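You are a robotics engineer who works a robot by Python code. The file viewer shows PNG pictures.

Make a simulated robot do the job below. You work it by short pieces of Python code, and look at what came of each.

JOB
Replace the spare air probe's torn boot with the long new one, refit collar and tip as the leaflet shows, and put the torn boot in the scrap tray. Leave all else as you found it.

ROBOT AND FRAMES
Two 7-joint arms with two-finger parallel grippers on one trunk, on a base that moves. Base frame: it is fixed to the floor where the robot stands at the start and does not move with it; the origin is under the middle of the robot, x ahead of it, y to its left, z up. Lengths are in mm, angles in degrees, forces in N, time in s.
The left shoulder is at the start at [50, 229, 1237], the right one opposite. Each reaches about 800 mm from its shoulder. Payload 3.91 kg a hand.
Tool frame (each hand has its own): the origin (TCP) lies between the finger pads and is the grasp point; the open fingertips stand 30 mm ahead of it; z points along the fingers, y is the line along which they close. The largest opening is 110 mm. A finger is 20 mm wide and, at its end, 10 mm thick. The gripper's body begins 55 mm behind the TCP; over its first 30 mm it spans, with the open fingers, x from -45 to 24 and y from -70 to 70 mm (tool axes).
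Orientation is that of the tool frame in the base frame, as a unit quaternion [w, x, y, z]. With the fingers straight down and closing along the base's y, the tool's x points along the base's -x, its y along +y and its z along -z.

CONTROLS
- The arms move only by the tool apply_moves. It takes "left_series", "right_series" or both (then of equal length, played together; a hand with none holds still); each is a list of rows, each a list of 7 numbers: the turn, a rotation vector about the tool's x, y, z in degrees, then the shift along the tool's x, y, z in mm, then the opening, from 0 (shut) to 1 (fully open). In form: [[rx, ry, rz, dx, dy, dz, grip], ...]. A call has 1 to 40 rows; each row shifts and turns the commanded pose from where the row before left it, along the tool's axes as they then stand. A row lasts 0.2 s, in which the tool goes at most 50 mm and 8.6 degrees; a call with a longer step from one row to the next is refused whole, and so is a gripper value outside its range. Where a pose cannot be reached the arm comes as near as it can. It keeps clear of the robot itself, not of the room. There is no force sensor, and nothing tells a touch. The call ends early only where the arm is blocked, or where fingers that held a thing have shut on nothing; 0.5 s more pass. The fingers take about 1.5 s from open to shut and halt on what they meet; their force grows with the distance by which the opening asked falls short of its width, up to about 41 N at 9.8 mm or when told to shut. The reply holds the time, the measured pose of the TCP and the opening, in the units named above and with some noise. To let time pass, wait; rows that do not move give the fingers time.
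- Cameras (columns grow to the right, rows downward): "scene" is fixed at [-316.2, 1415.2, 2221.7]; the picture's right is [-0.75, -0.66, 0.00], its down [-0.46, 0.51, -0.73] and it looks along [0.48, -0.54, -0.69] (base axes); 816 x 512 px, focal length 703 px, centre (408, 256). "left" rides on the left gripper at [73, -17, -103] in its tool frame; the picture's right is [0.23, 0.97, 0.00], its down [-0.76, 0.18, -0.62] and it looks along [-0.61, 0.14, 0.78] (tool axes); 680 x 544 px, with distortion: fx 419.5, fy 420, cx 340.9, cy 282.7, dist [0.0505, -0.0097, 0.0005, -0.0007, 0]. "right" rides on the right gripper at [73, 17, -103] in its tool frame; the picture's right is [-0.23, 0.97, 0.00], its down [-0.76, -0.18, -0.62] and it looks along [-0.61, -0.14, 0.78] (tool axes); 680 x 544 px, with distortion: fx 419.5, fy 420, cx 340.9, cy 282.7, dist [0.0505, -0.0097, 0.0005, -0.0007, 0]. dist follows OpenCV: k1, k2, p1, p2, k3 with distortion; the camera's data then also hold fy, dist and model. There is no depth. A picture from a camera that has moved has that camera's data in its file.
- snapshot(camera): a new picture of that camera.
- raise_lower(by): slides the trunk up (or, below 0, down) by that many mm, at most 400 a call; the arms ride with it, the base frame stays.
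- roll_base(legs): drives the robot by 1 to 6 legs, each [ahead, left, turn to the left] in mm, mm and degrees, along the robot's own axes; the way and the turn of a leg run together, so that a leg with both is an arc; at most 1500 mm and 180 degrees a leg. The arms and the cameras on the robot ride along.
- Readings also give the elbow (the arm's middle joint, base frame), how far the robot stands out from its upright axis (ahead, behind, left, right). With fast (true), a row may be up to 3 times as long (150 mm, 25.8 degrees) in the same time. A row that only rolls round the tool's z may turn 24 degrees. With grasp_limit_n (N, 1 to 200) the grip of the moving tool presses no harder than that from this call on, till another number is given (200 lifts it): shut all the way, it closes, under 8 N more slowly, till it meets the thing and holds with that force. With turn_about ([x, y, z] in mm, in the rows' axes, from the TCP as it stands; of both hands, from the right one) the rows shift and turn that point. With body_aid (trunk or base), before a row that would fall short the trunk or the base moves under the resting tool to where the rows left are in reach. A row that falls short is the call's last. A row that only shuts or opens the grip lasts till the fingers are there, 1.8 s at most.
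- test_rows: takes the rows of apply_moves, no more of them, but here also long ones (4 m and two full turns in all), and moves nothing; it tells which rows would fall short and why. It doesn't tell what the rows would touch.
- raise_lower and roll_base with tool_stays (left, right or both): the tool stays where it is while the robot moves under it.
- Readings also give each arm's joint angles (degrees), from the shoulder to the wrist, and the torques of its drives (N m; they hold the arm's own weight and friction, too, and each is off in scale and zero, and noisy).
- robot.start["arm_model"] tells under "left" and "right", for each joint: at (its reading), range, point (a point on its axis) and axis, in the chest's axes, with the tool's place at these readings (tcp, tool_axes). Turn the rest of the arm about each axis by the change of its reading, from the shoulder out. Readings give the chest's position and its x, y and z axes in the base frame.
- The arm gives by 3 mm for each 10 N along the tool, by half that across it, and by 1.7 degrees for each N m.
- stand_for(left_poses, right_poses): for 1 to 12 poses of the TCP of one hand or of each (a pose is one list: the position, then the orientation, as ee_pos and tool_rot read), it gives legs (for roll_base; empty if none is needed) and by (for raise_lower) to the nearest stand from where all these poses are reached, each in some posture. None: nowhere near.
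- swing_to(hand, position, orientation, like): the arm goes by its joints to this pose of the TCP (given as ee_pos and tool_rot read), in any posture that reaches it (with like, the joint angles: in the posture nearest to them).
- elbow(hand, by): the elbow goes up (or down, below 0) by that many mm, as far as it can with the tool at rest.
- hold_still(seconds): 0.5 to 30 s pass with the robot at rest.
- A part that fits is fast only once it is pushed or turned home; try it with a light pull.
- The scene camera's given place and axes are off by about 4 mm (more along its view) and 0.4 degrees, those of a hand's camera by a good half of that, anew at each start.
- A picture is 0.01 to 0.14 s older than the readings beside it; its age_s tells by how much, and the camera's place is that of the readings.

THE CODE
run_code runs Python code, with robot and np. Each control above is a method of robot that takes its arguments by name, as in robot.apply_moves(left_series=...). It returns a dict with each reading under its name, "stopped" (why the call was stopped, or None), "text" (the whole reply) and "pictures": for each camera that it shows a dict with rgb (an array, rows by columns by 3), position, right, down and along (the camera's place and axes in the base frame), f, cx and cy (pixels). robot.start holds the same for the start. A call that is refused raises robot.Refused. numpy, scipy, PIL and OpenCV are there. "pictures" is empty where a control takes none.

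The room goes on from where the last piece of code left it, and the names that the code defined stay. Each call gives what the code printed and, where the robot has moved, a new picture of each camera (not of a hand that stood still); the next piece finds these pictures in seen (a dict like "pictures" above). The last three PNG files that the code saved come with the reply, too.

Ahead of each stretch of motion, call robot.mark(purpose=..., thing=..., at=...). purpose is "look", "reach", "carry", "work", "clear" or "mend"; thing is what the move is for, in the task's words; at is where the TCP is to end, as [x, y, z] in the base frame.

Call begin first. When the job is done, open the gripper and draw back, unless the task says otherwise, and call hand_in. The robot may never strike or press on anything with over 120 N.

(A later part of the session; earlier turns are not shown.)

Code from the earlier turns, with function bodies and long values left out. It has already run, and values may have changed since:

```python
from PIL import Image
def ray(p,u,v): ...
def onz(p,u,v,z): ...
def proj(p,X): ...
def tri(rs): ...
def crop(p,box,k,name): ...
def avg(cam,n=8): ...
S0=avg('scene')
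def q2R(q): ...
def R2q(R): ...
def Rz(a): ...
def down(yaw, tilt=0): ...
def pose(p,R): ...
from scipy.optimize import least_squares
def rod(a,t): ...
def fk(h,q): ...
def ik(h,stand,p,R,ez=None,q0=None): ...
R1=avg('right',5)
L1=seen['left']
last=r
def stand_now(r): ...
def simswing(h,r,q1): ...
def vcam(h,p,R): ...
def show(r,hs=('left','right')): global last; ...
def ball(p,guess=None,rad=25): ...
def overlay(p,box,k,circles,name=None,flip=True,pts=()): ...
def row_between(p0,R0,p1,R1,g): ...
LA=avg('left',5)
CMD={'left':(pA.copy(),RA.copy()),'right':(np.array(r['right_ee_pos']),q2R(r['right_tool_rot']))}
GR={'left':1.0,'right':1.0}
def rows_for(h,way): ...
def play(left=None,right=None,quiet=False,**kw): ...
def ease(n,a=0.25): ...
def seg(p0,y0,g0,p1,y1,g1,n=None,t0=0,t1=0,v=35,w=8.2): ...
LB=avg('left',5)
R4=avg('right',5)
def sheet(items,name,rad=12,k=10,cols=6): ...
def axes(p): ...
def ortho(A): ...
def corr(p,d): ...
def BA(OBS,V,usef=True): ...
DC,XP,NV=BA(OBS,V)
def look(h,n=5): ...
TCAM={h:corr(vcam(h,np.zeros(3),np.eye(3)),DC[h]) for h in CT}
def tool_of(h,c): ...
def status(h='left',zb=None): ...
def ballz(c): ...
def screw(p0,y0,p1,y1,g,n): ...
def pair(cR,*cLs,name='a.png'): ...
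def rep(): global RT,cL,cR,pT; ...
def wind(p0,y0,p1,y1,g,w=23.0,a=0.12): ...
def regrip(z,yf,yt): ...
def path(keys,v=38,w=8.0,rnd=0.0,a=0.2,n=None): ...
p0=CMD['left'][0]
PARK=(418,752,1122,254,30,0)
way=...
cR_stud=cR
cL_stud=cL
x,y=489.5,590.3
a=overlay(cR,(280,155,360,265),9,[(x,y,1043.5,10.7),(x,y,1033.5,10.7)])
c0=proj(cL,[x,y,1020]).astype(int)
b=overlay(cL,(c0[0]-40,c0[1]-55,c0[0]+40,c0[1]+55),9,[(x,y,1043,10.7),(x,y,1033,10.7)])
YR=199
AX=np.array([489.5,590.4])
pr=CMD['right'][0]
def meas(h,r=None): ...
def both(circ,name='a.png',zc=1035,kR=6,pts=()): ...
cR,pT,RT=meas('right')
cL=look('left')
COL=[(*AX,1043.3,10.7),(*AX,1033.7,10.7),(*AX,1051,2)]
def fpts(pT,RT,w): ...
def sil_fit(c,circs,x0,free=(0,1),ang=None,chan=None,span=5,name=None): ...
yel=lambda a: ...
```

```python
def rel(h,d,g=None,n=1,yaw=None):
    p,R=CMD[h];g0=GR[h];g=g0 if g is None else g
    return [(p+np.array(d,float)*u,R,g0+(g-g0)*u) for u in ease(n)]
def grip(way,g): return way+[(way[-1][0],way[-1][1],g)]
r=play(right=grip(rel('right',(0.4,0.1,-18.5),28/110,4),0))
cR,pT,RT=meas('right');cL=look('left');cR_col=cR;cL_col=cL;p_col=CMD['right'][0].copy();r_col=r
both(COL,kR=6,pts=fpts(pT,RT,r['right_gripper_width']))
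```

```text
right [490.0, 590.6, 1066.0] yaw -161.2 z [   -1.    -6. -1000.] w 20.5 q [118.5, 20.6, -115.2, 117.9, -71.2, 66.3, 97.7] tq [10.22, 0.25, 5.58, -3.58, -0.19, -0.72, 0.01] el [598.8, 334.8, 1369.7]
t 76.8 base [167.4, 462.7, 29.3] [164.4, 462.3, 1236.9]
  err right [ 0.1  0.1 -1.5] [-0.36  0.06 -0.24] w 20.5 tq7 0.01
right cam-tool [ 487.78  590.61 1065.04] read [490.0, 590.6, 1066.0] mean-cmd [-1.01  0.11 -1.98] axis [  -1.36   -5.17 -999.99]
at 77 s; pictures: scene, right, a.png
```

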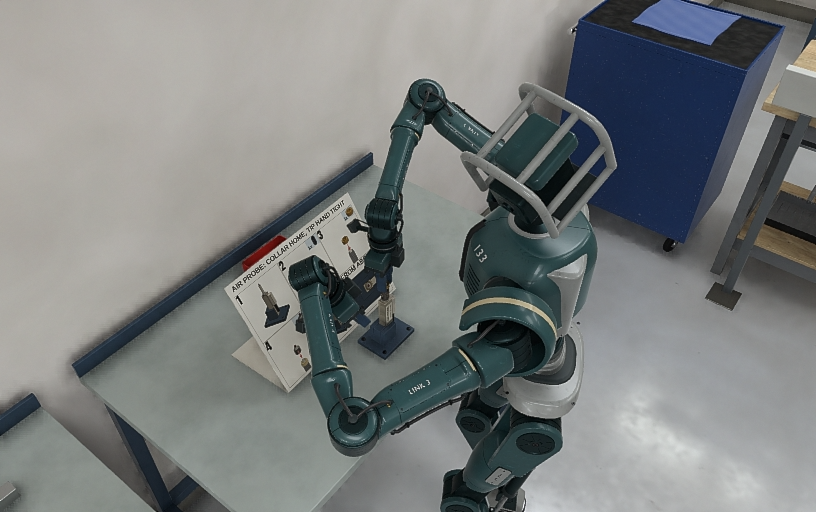

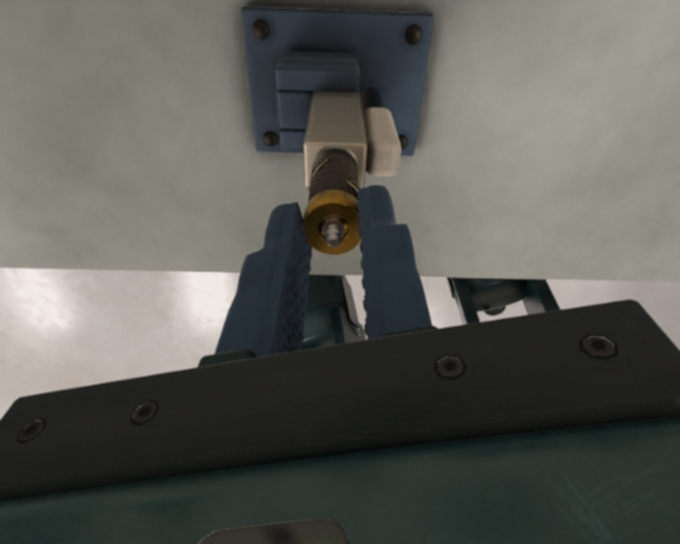

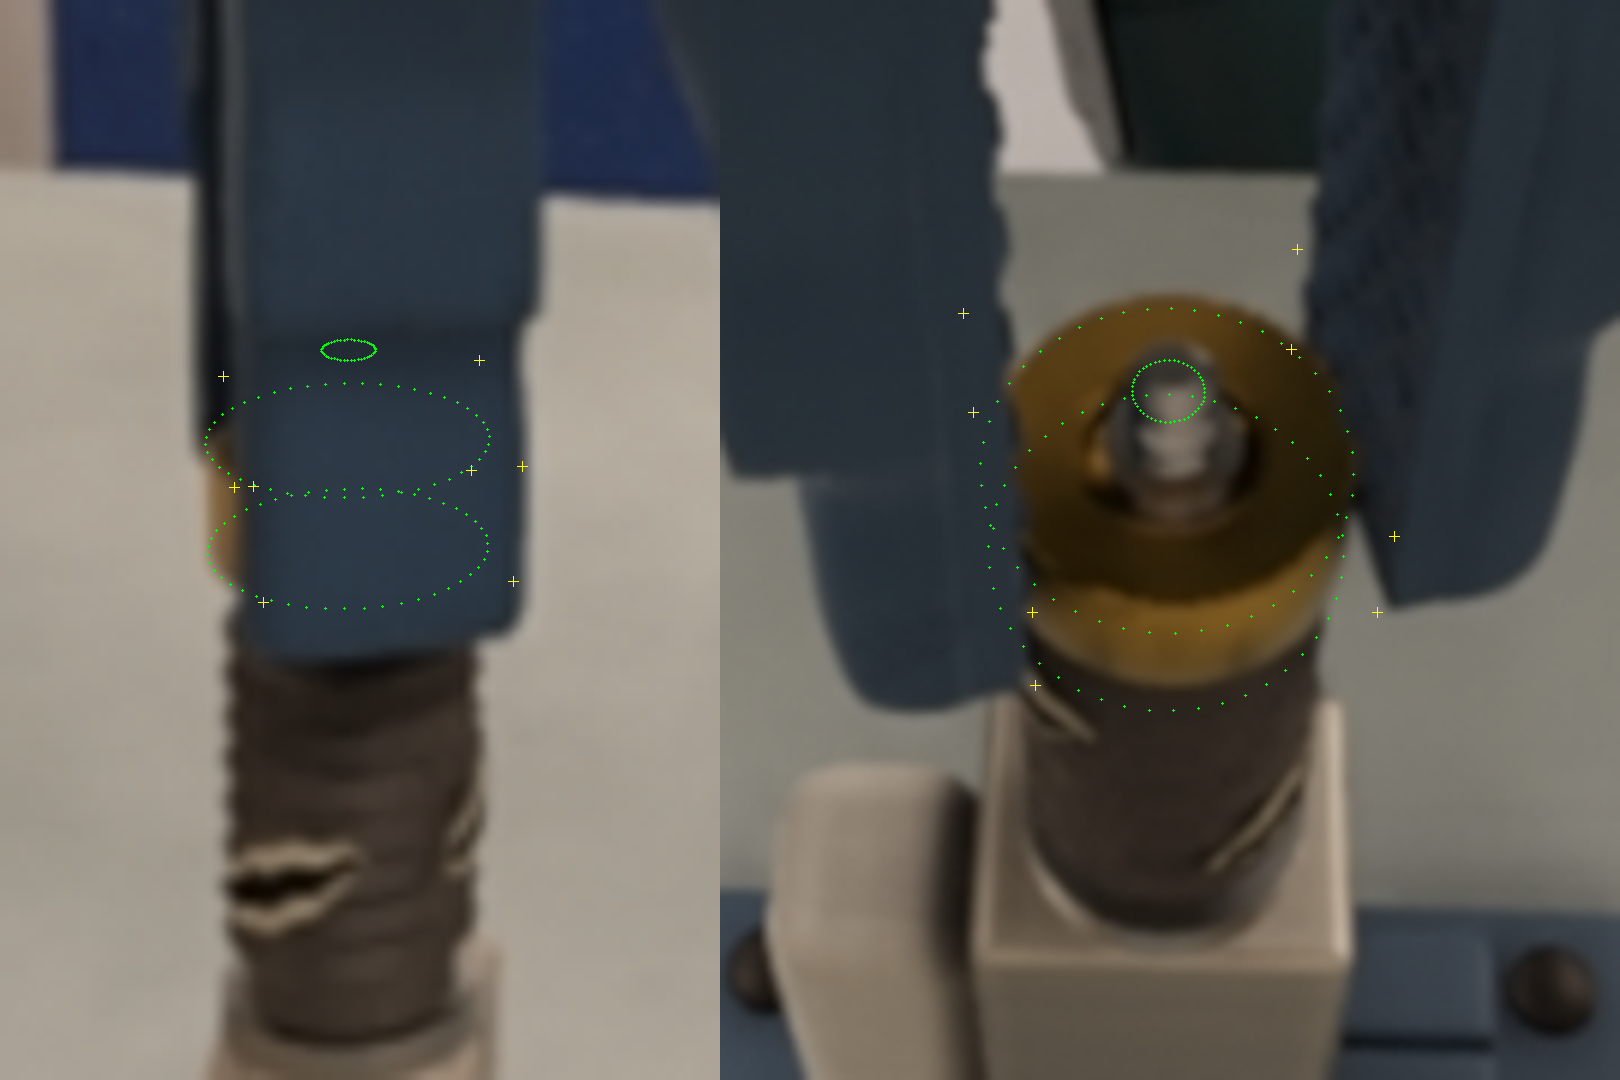

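```python
robot.mark(purpose="work",thing="collar",at=[*AX,1092])
r=play(right=rel('right',(0,0,26),0,7))
cR,pT,RT=meas('right');cL=look('left');cR_colup=cR;cL_colup=cL
both([],kR=6)
```

```text
right [489.0, 591.3, 1092.8] yaw -161.2 z [   -2.     2. -1000.] w 20.3 q [121.7, 21.5, -113.4, 117.3, -67.0, 68.4, 95.7] tq [10.59, 0.56, 5.06, -3.08, 0.05, 0.02, 0.01] el [589.3, 326.6, 1386.6]
t 78.5 base [167.4, 462.8, 29.3] [164.4, 462.6, 1236.6]
  err right [-0.9  0.8 -0.7] [ 0.09  0.13 -0.24] w 20.3 tq7 0.01
right cam-tool [ 489.06  591.95 1091.64] read [489.0, 591.3, 1092.8] mean-cmd [-0.87  1.13 -1.28] axis [  -4.45   -1.25 -999.99]
at 79 s; pictures: scene, right, a.png
```

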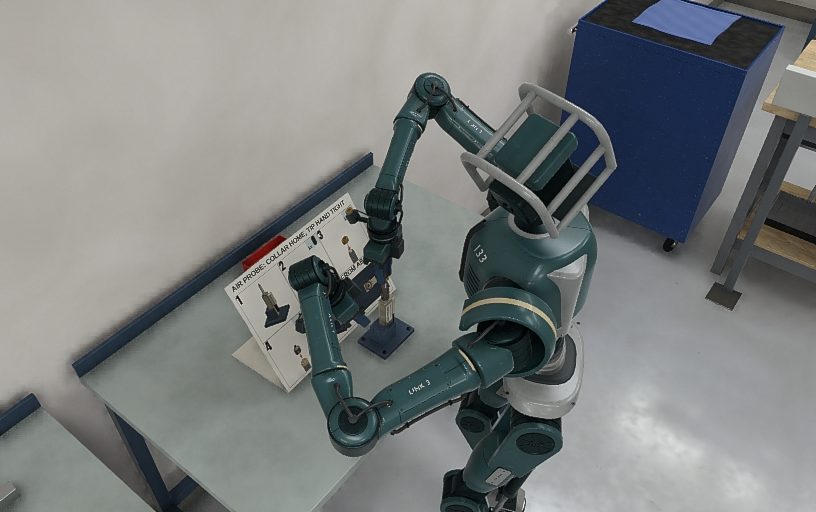

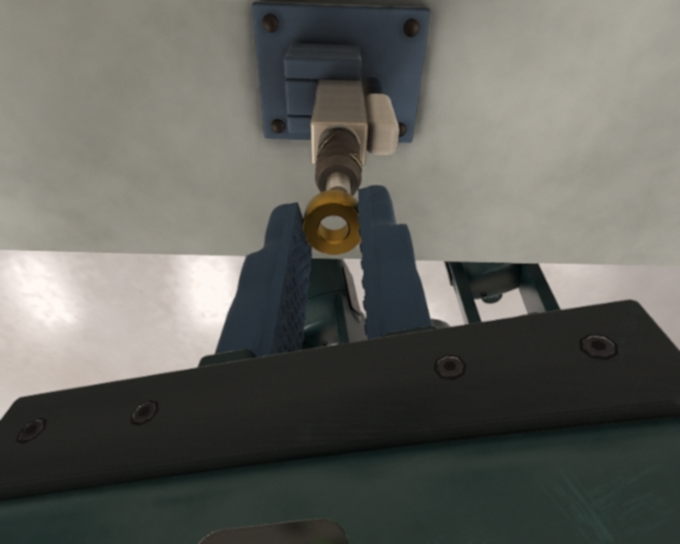

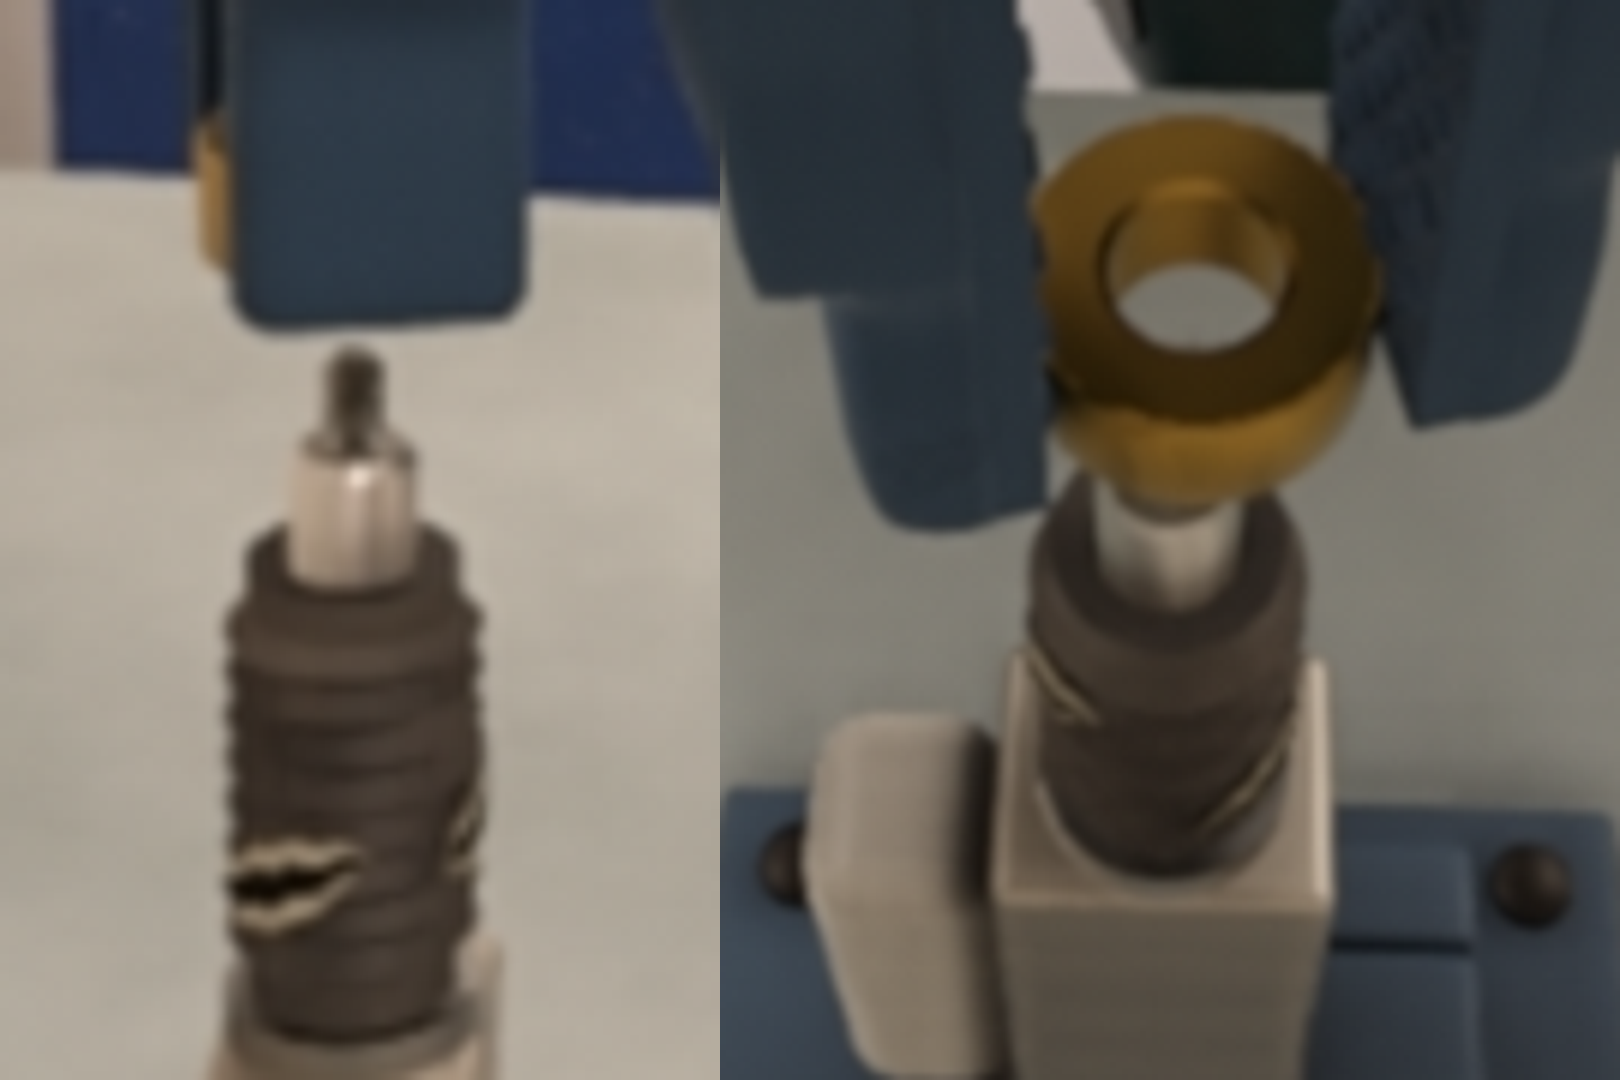

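```python
cR1=corr(R1,DC['right']);cL1_=corr(L1,DC['left']);cLA=corr(LA,DC['left'])
sheet([('R1',R1,(318.5,145)),('L',cL_stud,(529,173)),('L1',L1,(200,120)),('R',cR,(100,251)),('R',cR,(600,261)),('LA',LA,(620,33)),('L1c',L1,(409,152)),('Rpl',cR_col,(242,11)),('Lpl',cL_stud,(423,11)),('R4',R4,(215,57)),('R4',R4,(377,16)),('LB',LB,(247,60))],'a.png',rad=12,k=10)
print(tri([ray(cR1,318.5,145),ray(cL_stud,529,173)]))
for z in (846,850,854):
    A,B=onz(cR,100,251,z),onz(cR,600,261,z);C=onz(cL1_,200,120,z)
    print(z,A,B,C,'x on line',A[0]+(B[0]-A[0])*(C[1]-A[1])/(B[1]-A[1]))
print('boot top',tri([ray(cR1,209.7,345.5),ray(S0,388.9,200.7)]))
```

```text
(array([581.95, 453.58, 854.75]), [0.42, 0.42])
846 [304.49 810.49 846.  ] [342.23 312.76 846.  ] [296.89 912.83 846.  ] x on line 296.7306668109544
850 [307.48 808.04 850.  ] [344.79 316.01 850.  ] [295.38 913.82 850.  ] x on line 299.46315484508165
854 [310.48 805.59 854.  ] [347.35 319.27 854.  ] [293.86 914.8  854.  ] x on line 302.19564287920883
boot top (array([821.03, 221.07, 886.4 ]), [0.06, 0.06])
at 79 s; pictures: a.png
```

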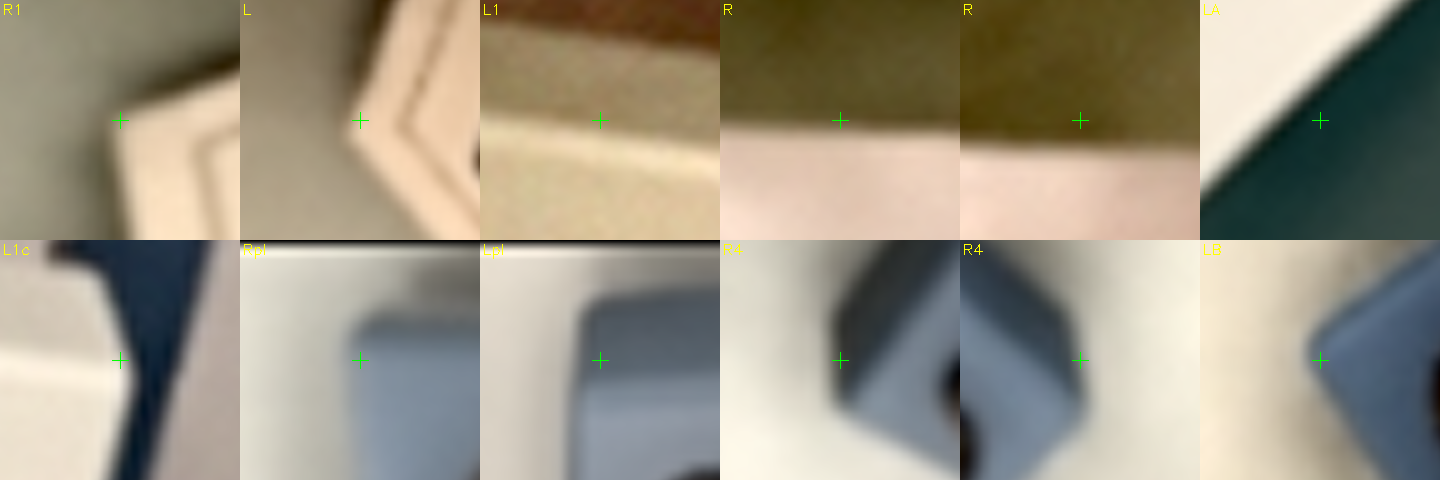

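```python
p0=CMD['right'][0];SET=np.array([535,385.])
way=path([(*p0,YR,0,0),(528,420,1085,YR-8,0,0),(*SET,960,YR-15,0,0),(*SET,893,YR-15,0,0)],rnd=[80,30],v=40)
way+= [(np.array([*SET,z]),way[-1][1],0) for z in (888.5,885.5,883.5)]
t=robot.test_rows(right_series=rows_for('right',way));print(len(way),t['text'])
print(ik('right',stand_now(last),(*SET,883),down(YR-15),1250,last['right_joint angles'])[:2])
```

```text
14 every row is in reach
(array([  99.34,   57.75, -140.65,  131.41, -117.58,   55.64,  105.28]), 3.2403291805885975e-13)
at 79 s; pictures: scene
```

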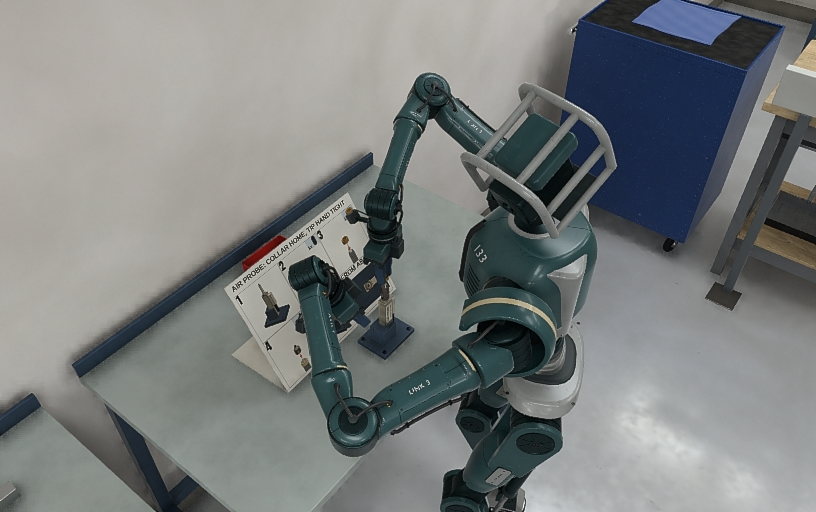

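```python
robot.mark(purpose="carry",thing="collar",at=[*SET,883])
r=play(right=way)
cR,pT,RT=meas('right');cL=look('left')
def views(X,name='a.png',kR=6):
    S=avg('scene',3);out=[]
    for c,k,hw,hh,fl in ((cL,12,25,40,True),(cR,kR,int(330/kR),int(480/kR),True),(S,12,25,40,False)):
        c0=proj(c,X).astype(int);out.append(overlay(c,(c0[0]-hw,c0[1]-hh,c0[0]+hw,c0[1]+hh),k,[],flip=fl))
    Image.fromarray(np.hstack(out)).save(name)
views([*SET,858])
```

```text
right [535.7, 386.6, 883.8] yaw -176.1 z [    0.     0. -1000.] w 20.3 q [84.4, 64.1, -122.7, 131.6, -119.0, 64.6, 100.3] tq [6.69, -0.23, 4.08, 0.85, -0.1, -0.13, 0.05] el [585.9, 122.6, 1209.4]
t 81.7 base [167.4, 462.8, 29.3] [164.8, 462.2, 1237.4]
  err right [0.7 1.6 0.3] [ 0.   0.  -0.1] w 20.3 tq7 0.05
right cam-tool [534.92 386.69 882.49] read [535.7, 386.6, 883.8] mean-cmd [ 0.31  1.65 -0.35] axis [   -1.01     1.47 -1000.  ]
at 82 s; pictures: scene, right, a.png
```

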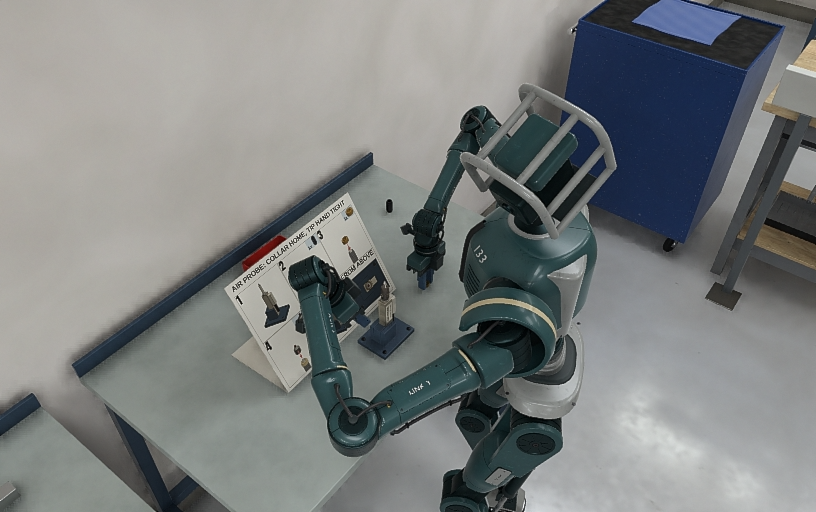

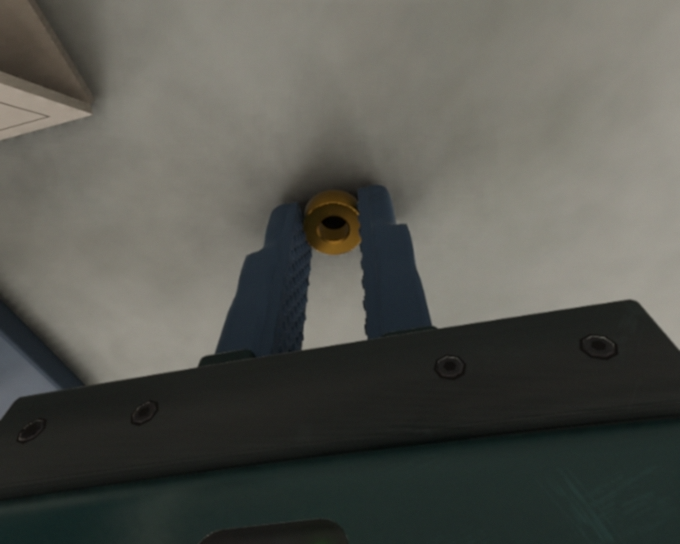

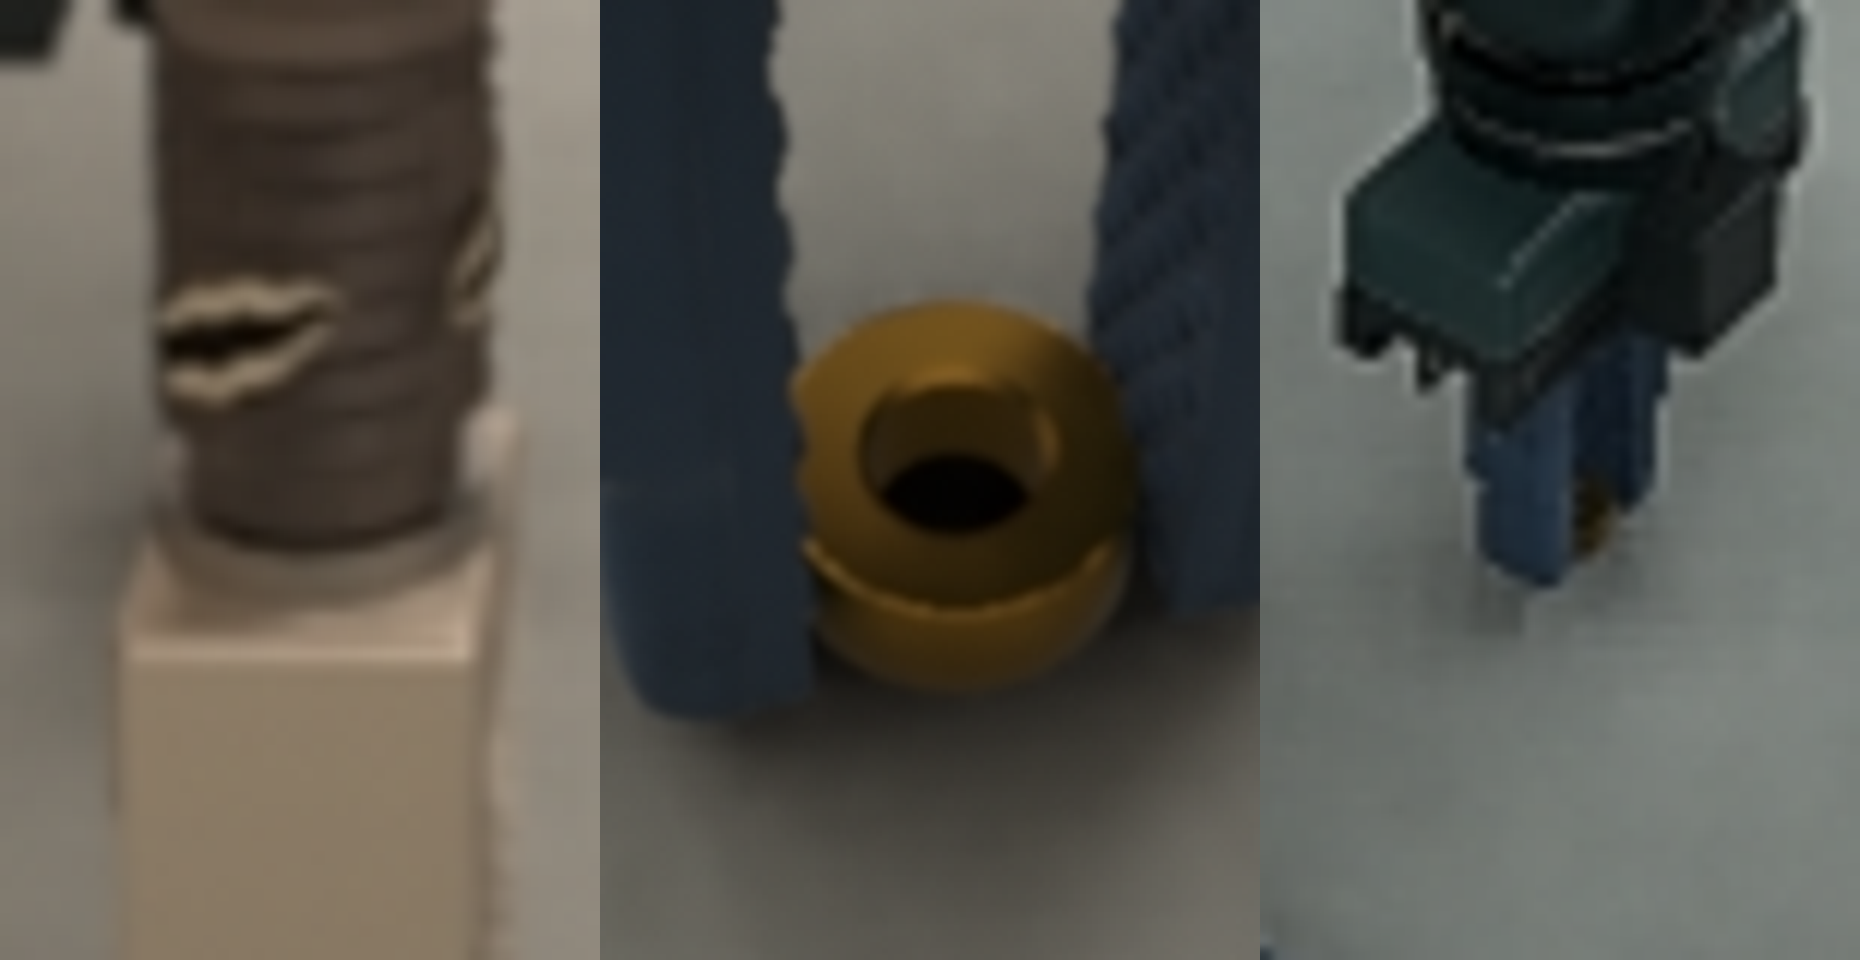

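```python
cR_set=cR;p_set=CMD['right'][0].copy();r_set=r
robot.mark(purpose="clear",thing="collar",at=[*SET,960])
r=play(right=rel('right',(0,0,0),32/110,1))
cR,pT,RT=meas('right');cR_set2=cR
def toolcam(h,c): q=dict(TCAM[h]);q['rgb']=c['rgb'];return q
for c in (cR_col,cR_colup,cR_set,cR_set2):
    print(sil_fit(toolcam('right',c),[(22.7,10.5),(32.3,10.5)],(0,0),chan=yel,ang=np.r_[45:136:6,225:316:6]))
views([*SET,858],'b.png')
p0=CMD['right'][0]
robot.mark(purpose="reach",thing="torn boot",at=[*AX,1046])
H=p_col[:2]
r=play(right=path([(*p0,YR-15,0,32/110),(*SET,960,YR-15,0,32/110),(528,420,1100,YR-8,0,32/110),(*H,1105,YR,0,32/110),(*H,1072,YR,0,32/110)],rnd=[30,80,15],v=40))
cR,pT,RT=meas('right');cL=look('left')
SH=[(*AX,1043.3,4.9),(*AX,1051,2),(*AX,1033.4,8)]
both(SH,kR=6)
```

```text
right [535.8, 386.6, 883.6] yaw -176.1 z [    0.     0. -1000.] w 32.4 q [84.4, 64.1, -122.7, 131.6, -119.0, 64.6, 100.2] tq [7.07, -0.04, 4.01, 1.03, -0.02, -0.02, 0.05] el [585.9, 122.6, 1209.4]
t 82.3 base [167.4, 462.8, 29.3] [164.8, 462.2, 1237.4]
  err right [0.8 1.6 0.1] [ 0.   0.  -0.1] w 32.4 tq7 0.05
right cam-tool [535.01 386.82 882.3 ] read [535.8, 386.6, 883.6] mean-cmd [ 0.41  1.71 -0.55] axis [   -1.07     1.63 -1000.  ]
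(array([-0.07, -0.  ]), np.float64(0.0), np.float64(-0.11477127505064871), np.float64(0.17828694044653642))
(array([-0.15, -0.12]), np.float64(0.0), np.float64(-0.1406737100024024), np.float64(0.19995140973399))
(array([-0.12, -0.08]), np.float64(0.0), np.float64(-0.04391071019069749), np.float64(0.19394717208270312))
(array([0.92, 0.19]), np.float64(0.0), np.float64(-0.2809584400340884), np.float64(0.145592826184685))
right [489.5, 590.5, 1070.5] yaw -161.0 z [   -2.    -2. -1000.] w 32.4 q [105.5, 24.9, -101.2, 118.0, -79.3, 79.6, 101.0] tq [10.6, 0.24, 5.33, -1.71, -0.1, -0.12, 0.09] el [622.1, 325.4, 1311.4]
t 85.1 base [167.4, 462.8, 29.3] [165.8, 462.8, 1236.8]
  err right [-0.4  0.  -1.5] [-0.13  0.09  0.  ] w 32.4 tq7 0.09
right cam-tool [ 487.14  590.86 1069.21] read [489.5, 590.5, 1070.5] mean-cmd [-1.58  0.18 -2.15] axis [  -3.83   -2.75 -999.99]
at 85 s; pictures: scene, right, b.png, a.png
```

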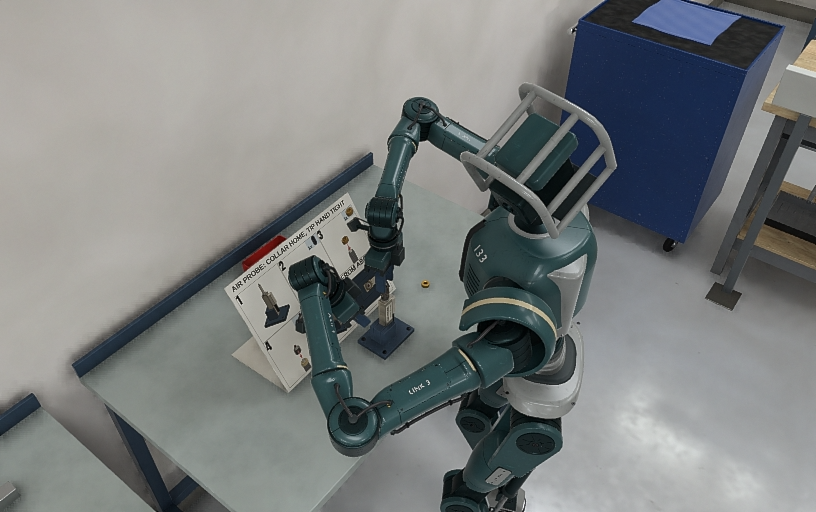

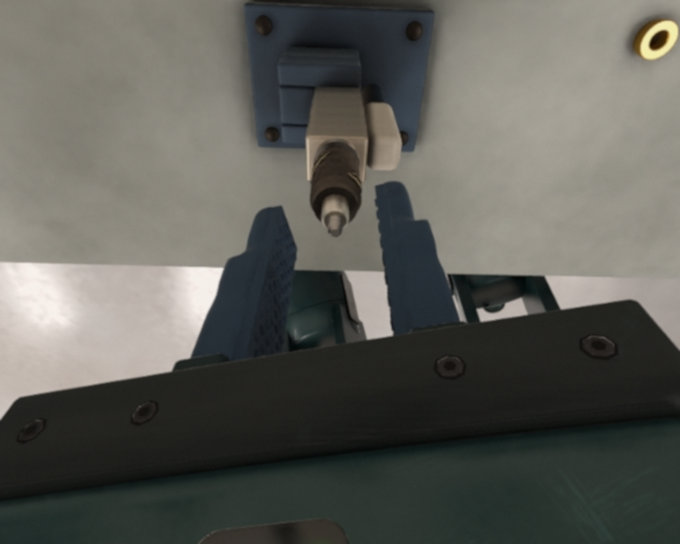

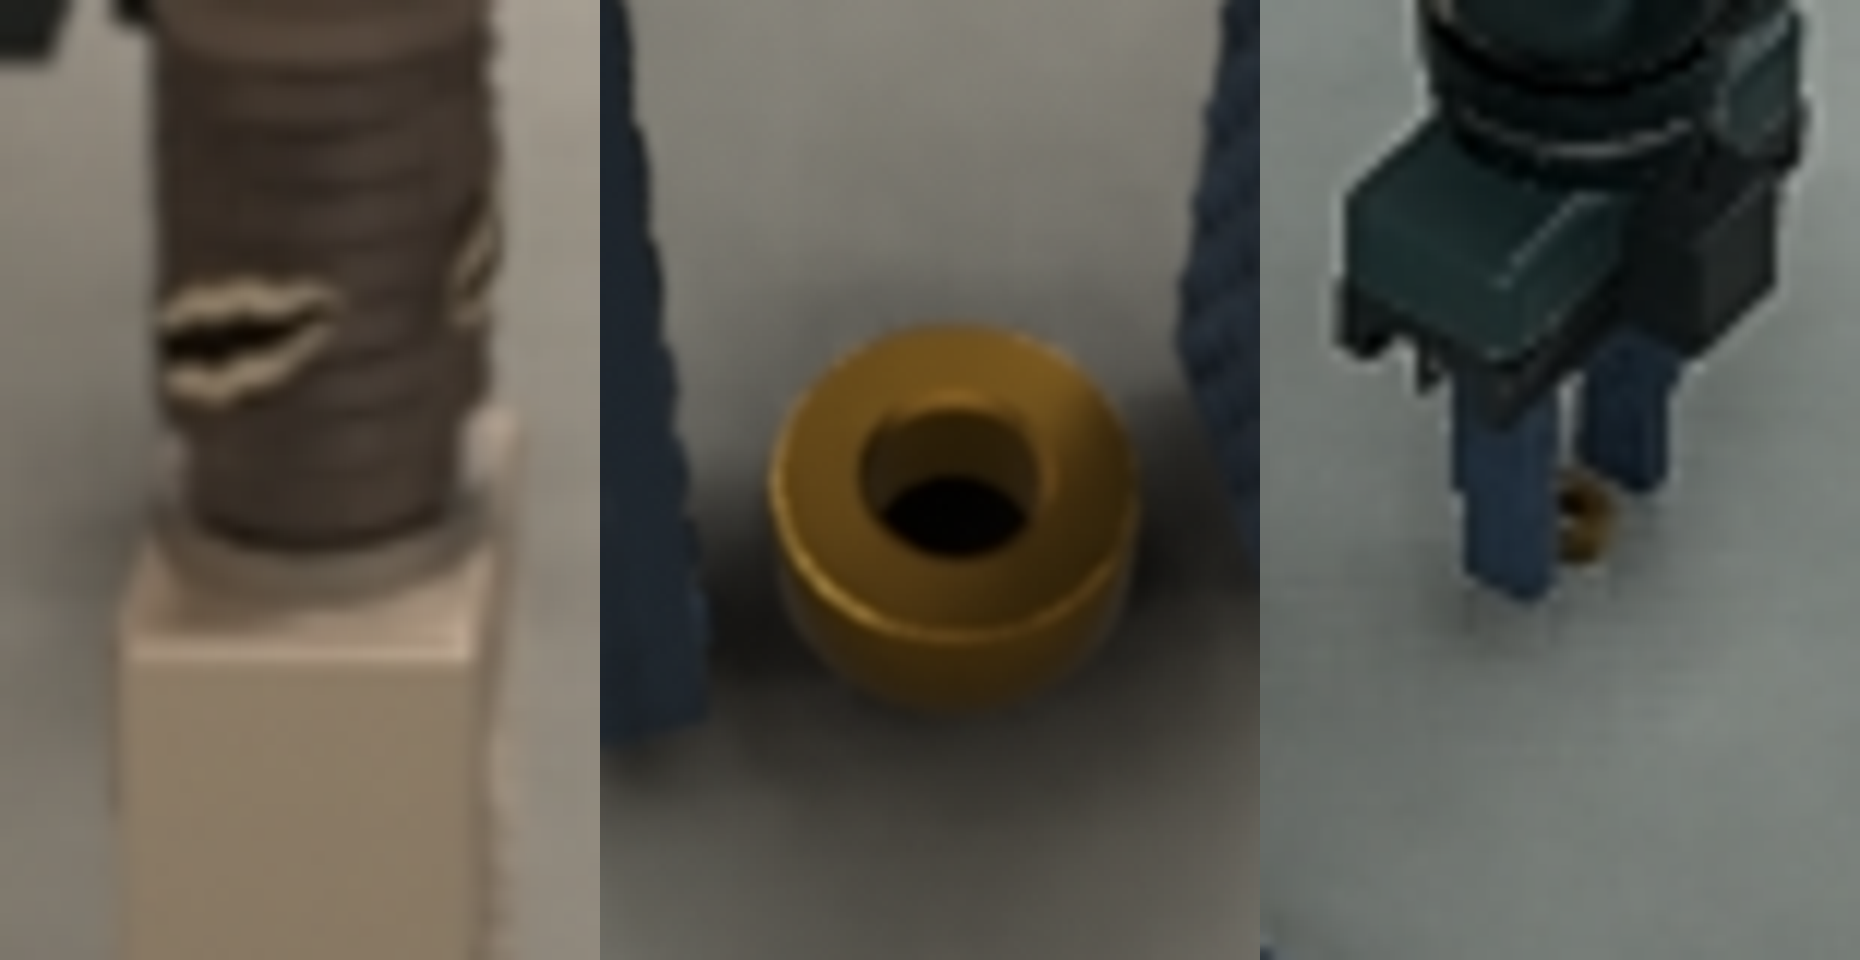

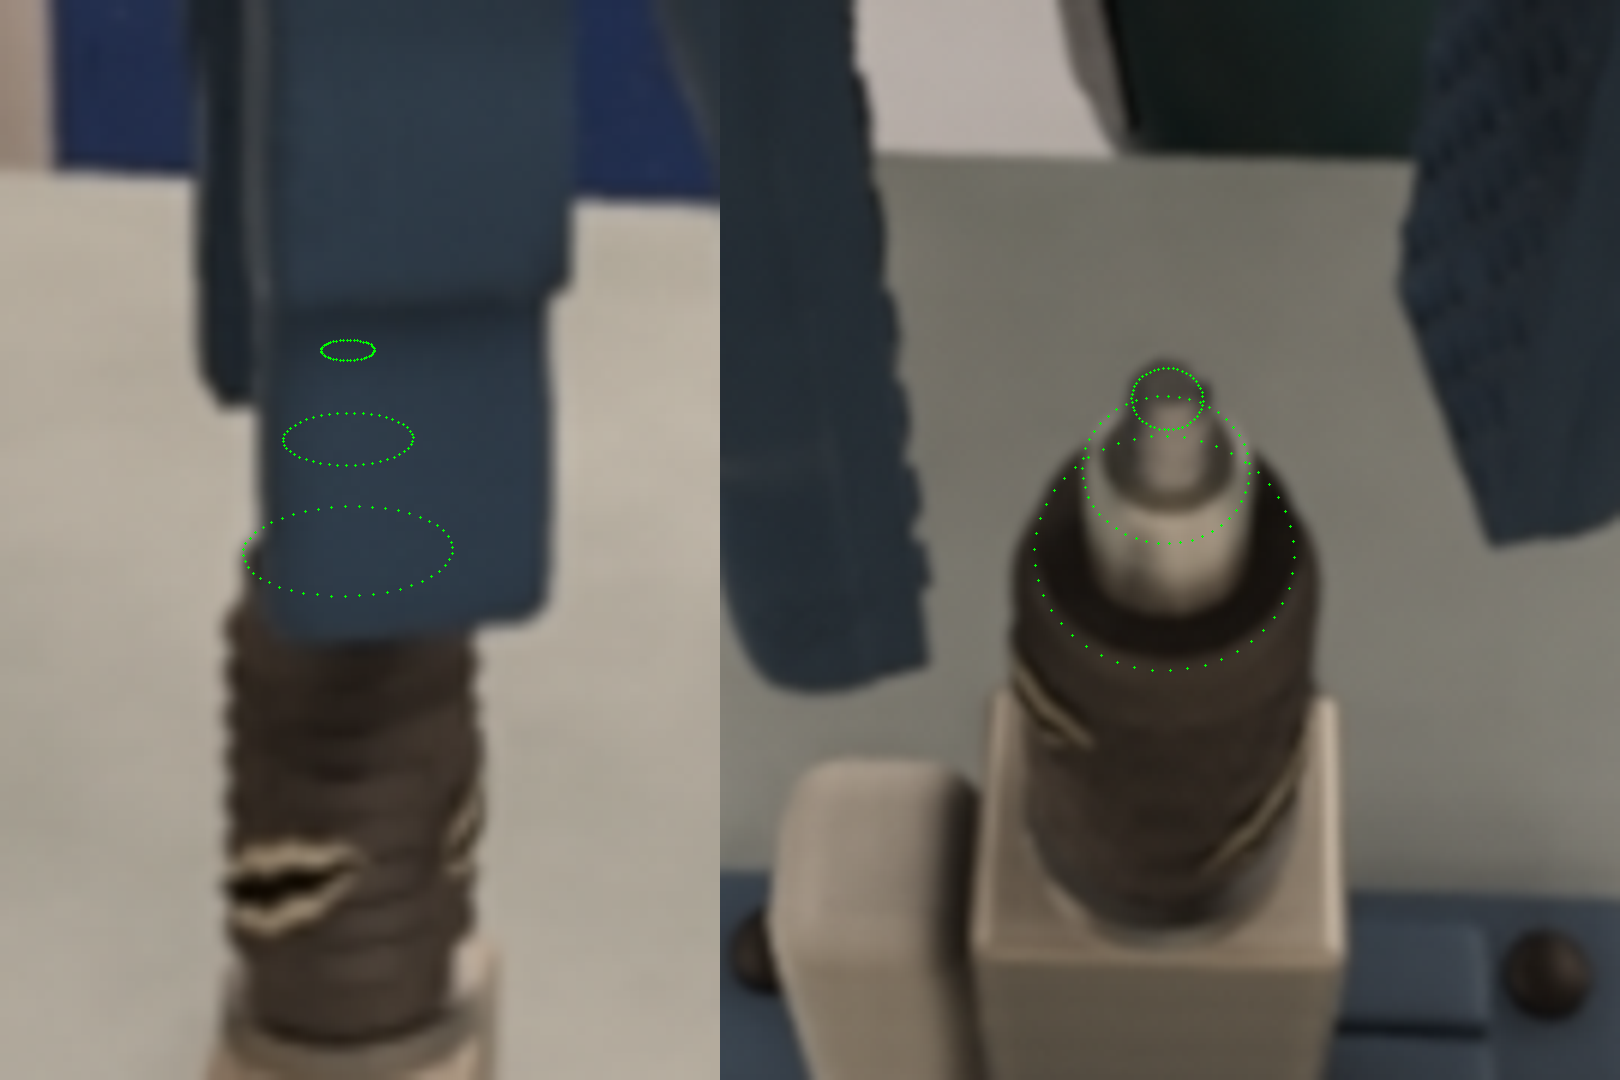

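```python
r=play(right=grip(rel('right',(0.3,-0.2,-25.5),27/110,4),0))
cR,pT,RT=meas('right');cL=look('left');cR_boot=cR;cL_boot=cL;p_boot=CMD['right'][0].copy();r_boot=r
both(SH,'b.png',kR=6,zc=1020)
robot.mark(purpose="work",thing="torn boot",at=[*AX,1112])
r=play(right=rel('right',(0,0,68),0,10))
cR,pT,RT=meas('right');cL=look('left');cR_bootup=cR;cL_bootup=cL
both(SH,kR=6,zc=1035)
```

```text
right [490.2, 590.7, 1044.0] yaw -161.0 z [   -4.    -1. -1000.] w 18.1 q [102.9, 24.7, -103.4, 118.0, -82.9, 77.6, 101.5] tq [11.08, 0.02, 5.33, -1.31, 0.03, -0.11, 0.07] el [623.3, 327.0, 1298.1]
t 86.7 base [167.4, 462.8, 29.3] [165.8, 462.9, 1236.8]
  err right [ 0.   0.4 -2.5] [-0.04  0.23  0.  ] w 18.1 tq7 0.07
right cam-tool [ 489.69  590.91 1044.12] read [490.2, 590.7, 1044.0] mean-cmd [-0.25  0.51 -2.44] axis [  -4.18   -0.77 -999.99]
right [489.4, 591.1, 1115.1] yaw -161.0 z [   -4.    -1. -1000.] w 18.0 q [109.0, 25.8, -96.6, 116.7, -73.6, 84.0, 99.4] tq [10.98, 0.2, 5.54, -2.71, 0.01, 0.01, 0.03] el [616.0, 316.1, 1328.7]
t 89.0 base [167.4, 462.8, 29.3] [165.7, 462.9, 1236.8]
  err right [-0.8  0.8  0.6] [-0.04  0.23  0.  ] w 18.0 tq7 0.03
right cam-tool [ 487.85  591.07 1113.94] read [489.4, 591.1, 1115.1] mean-cmd [-1.58  0.78  0.02] axis [  -5.6    -2.33 -999.98]
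at 89 s; pictures: scene, right, b.png, a.png
```

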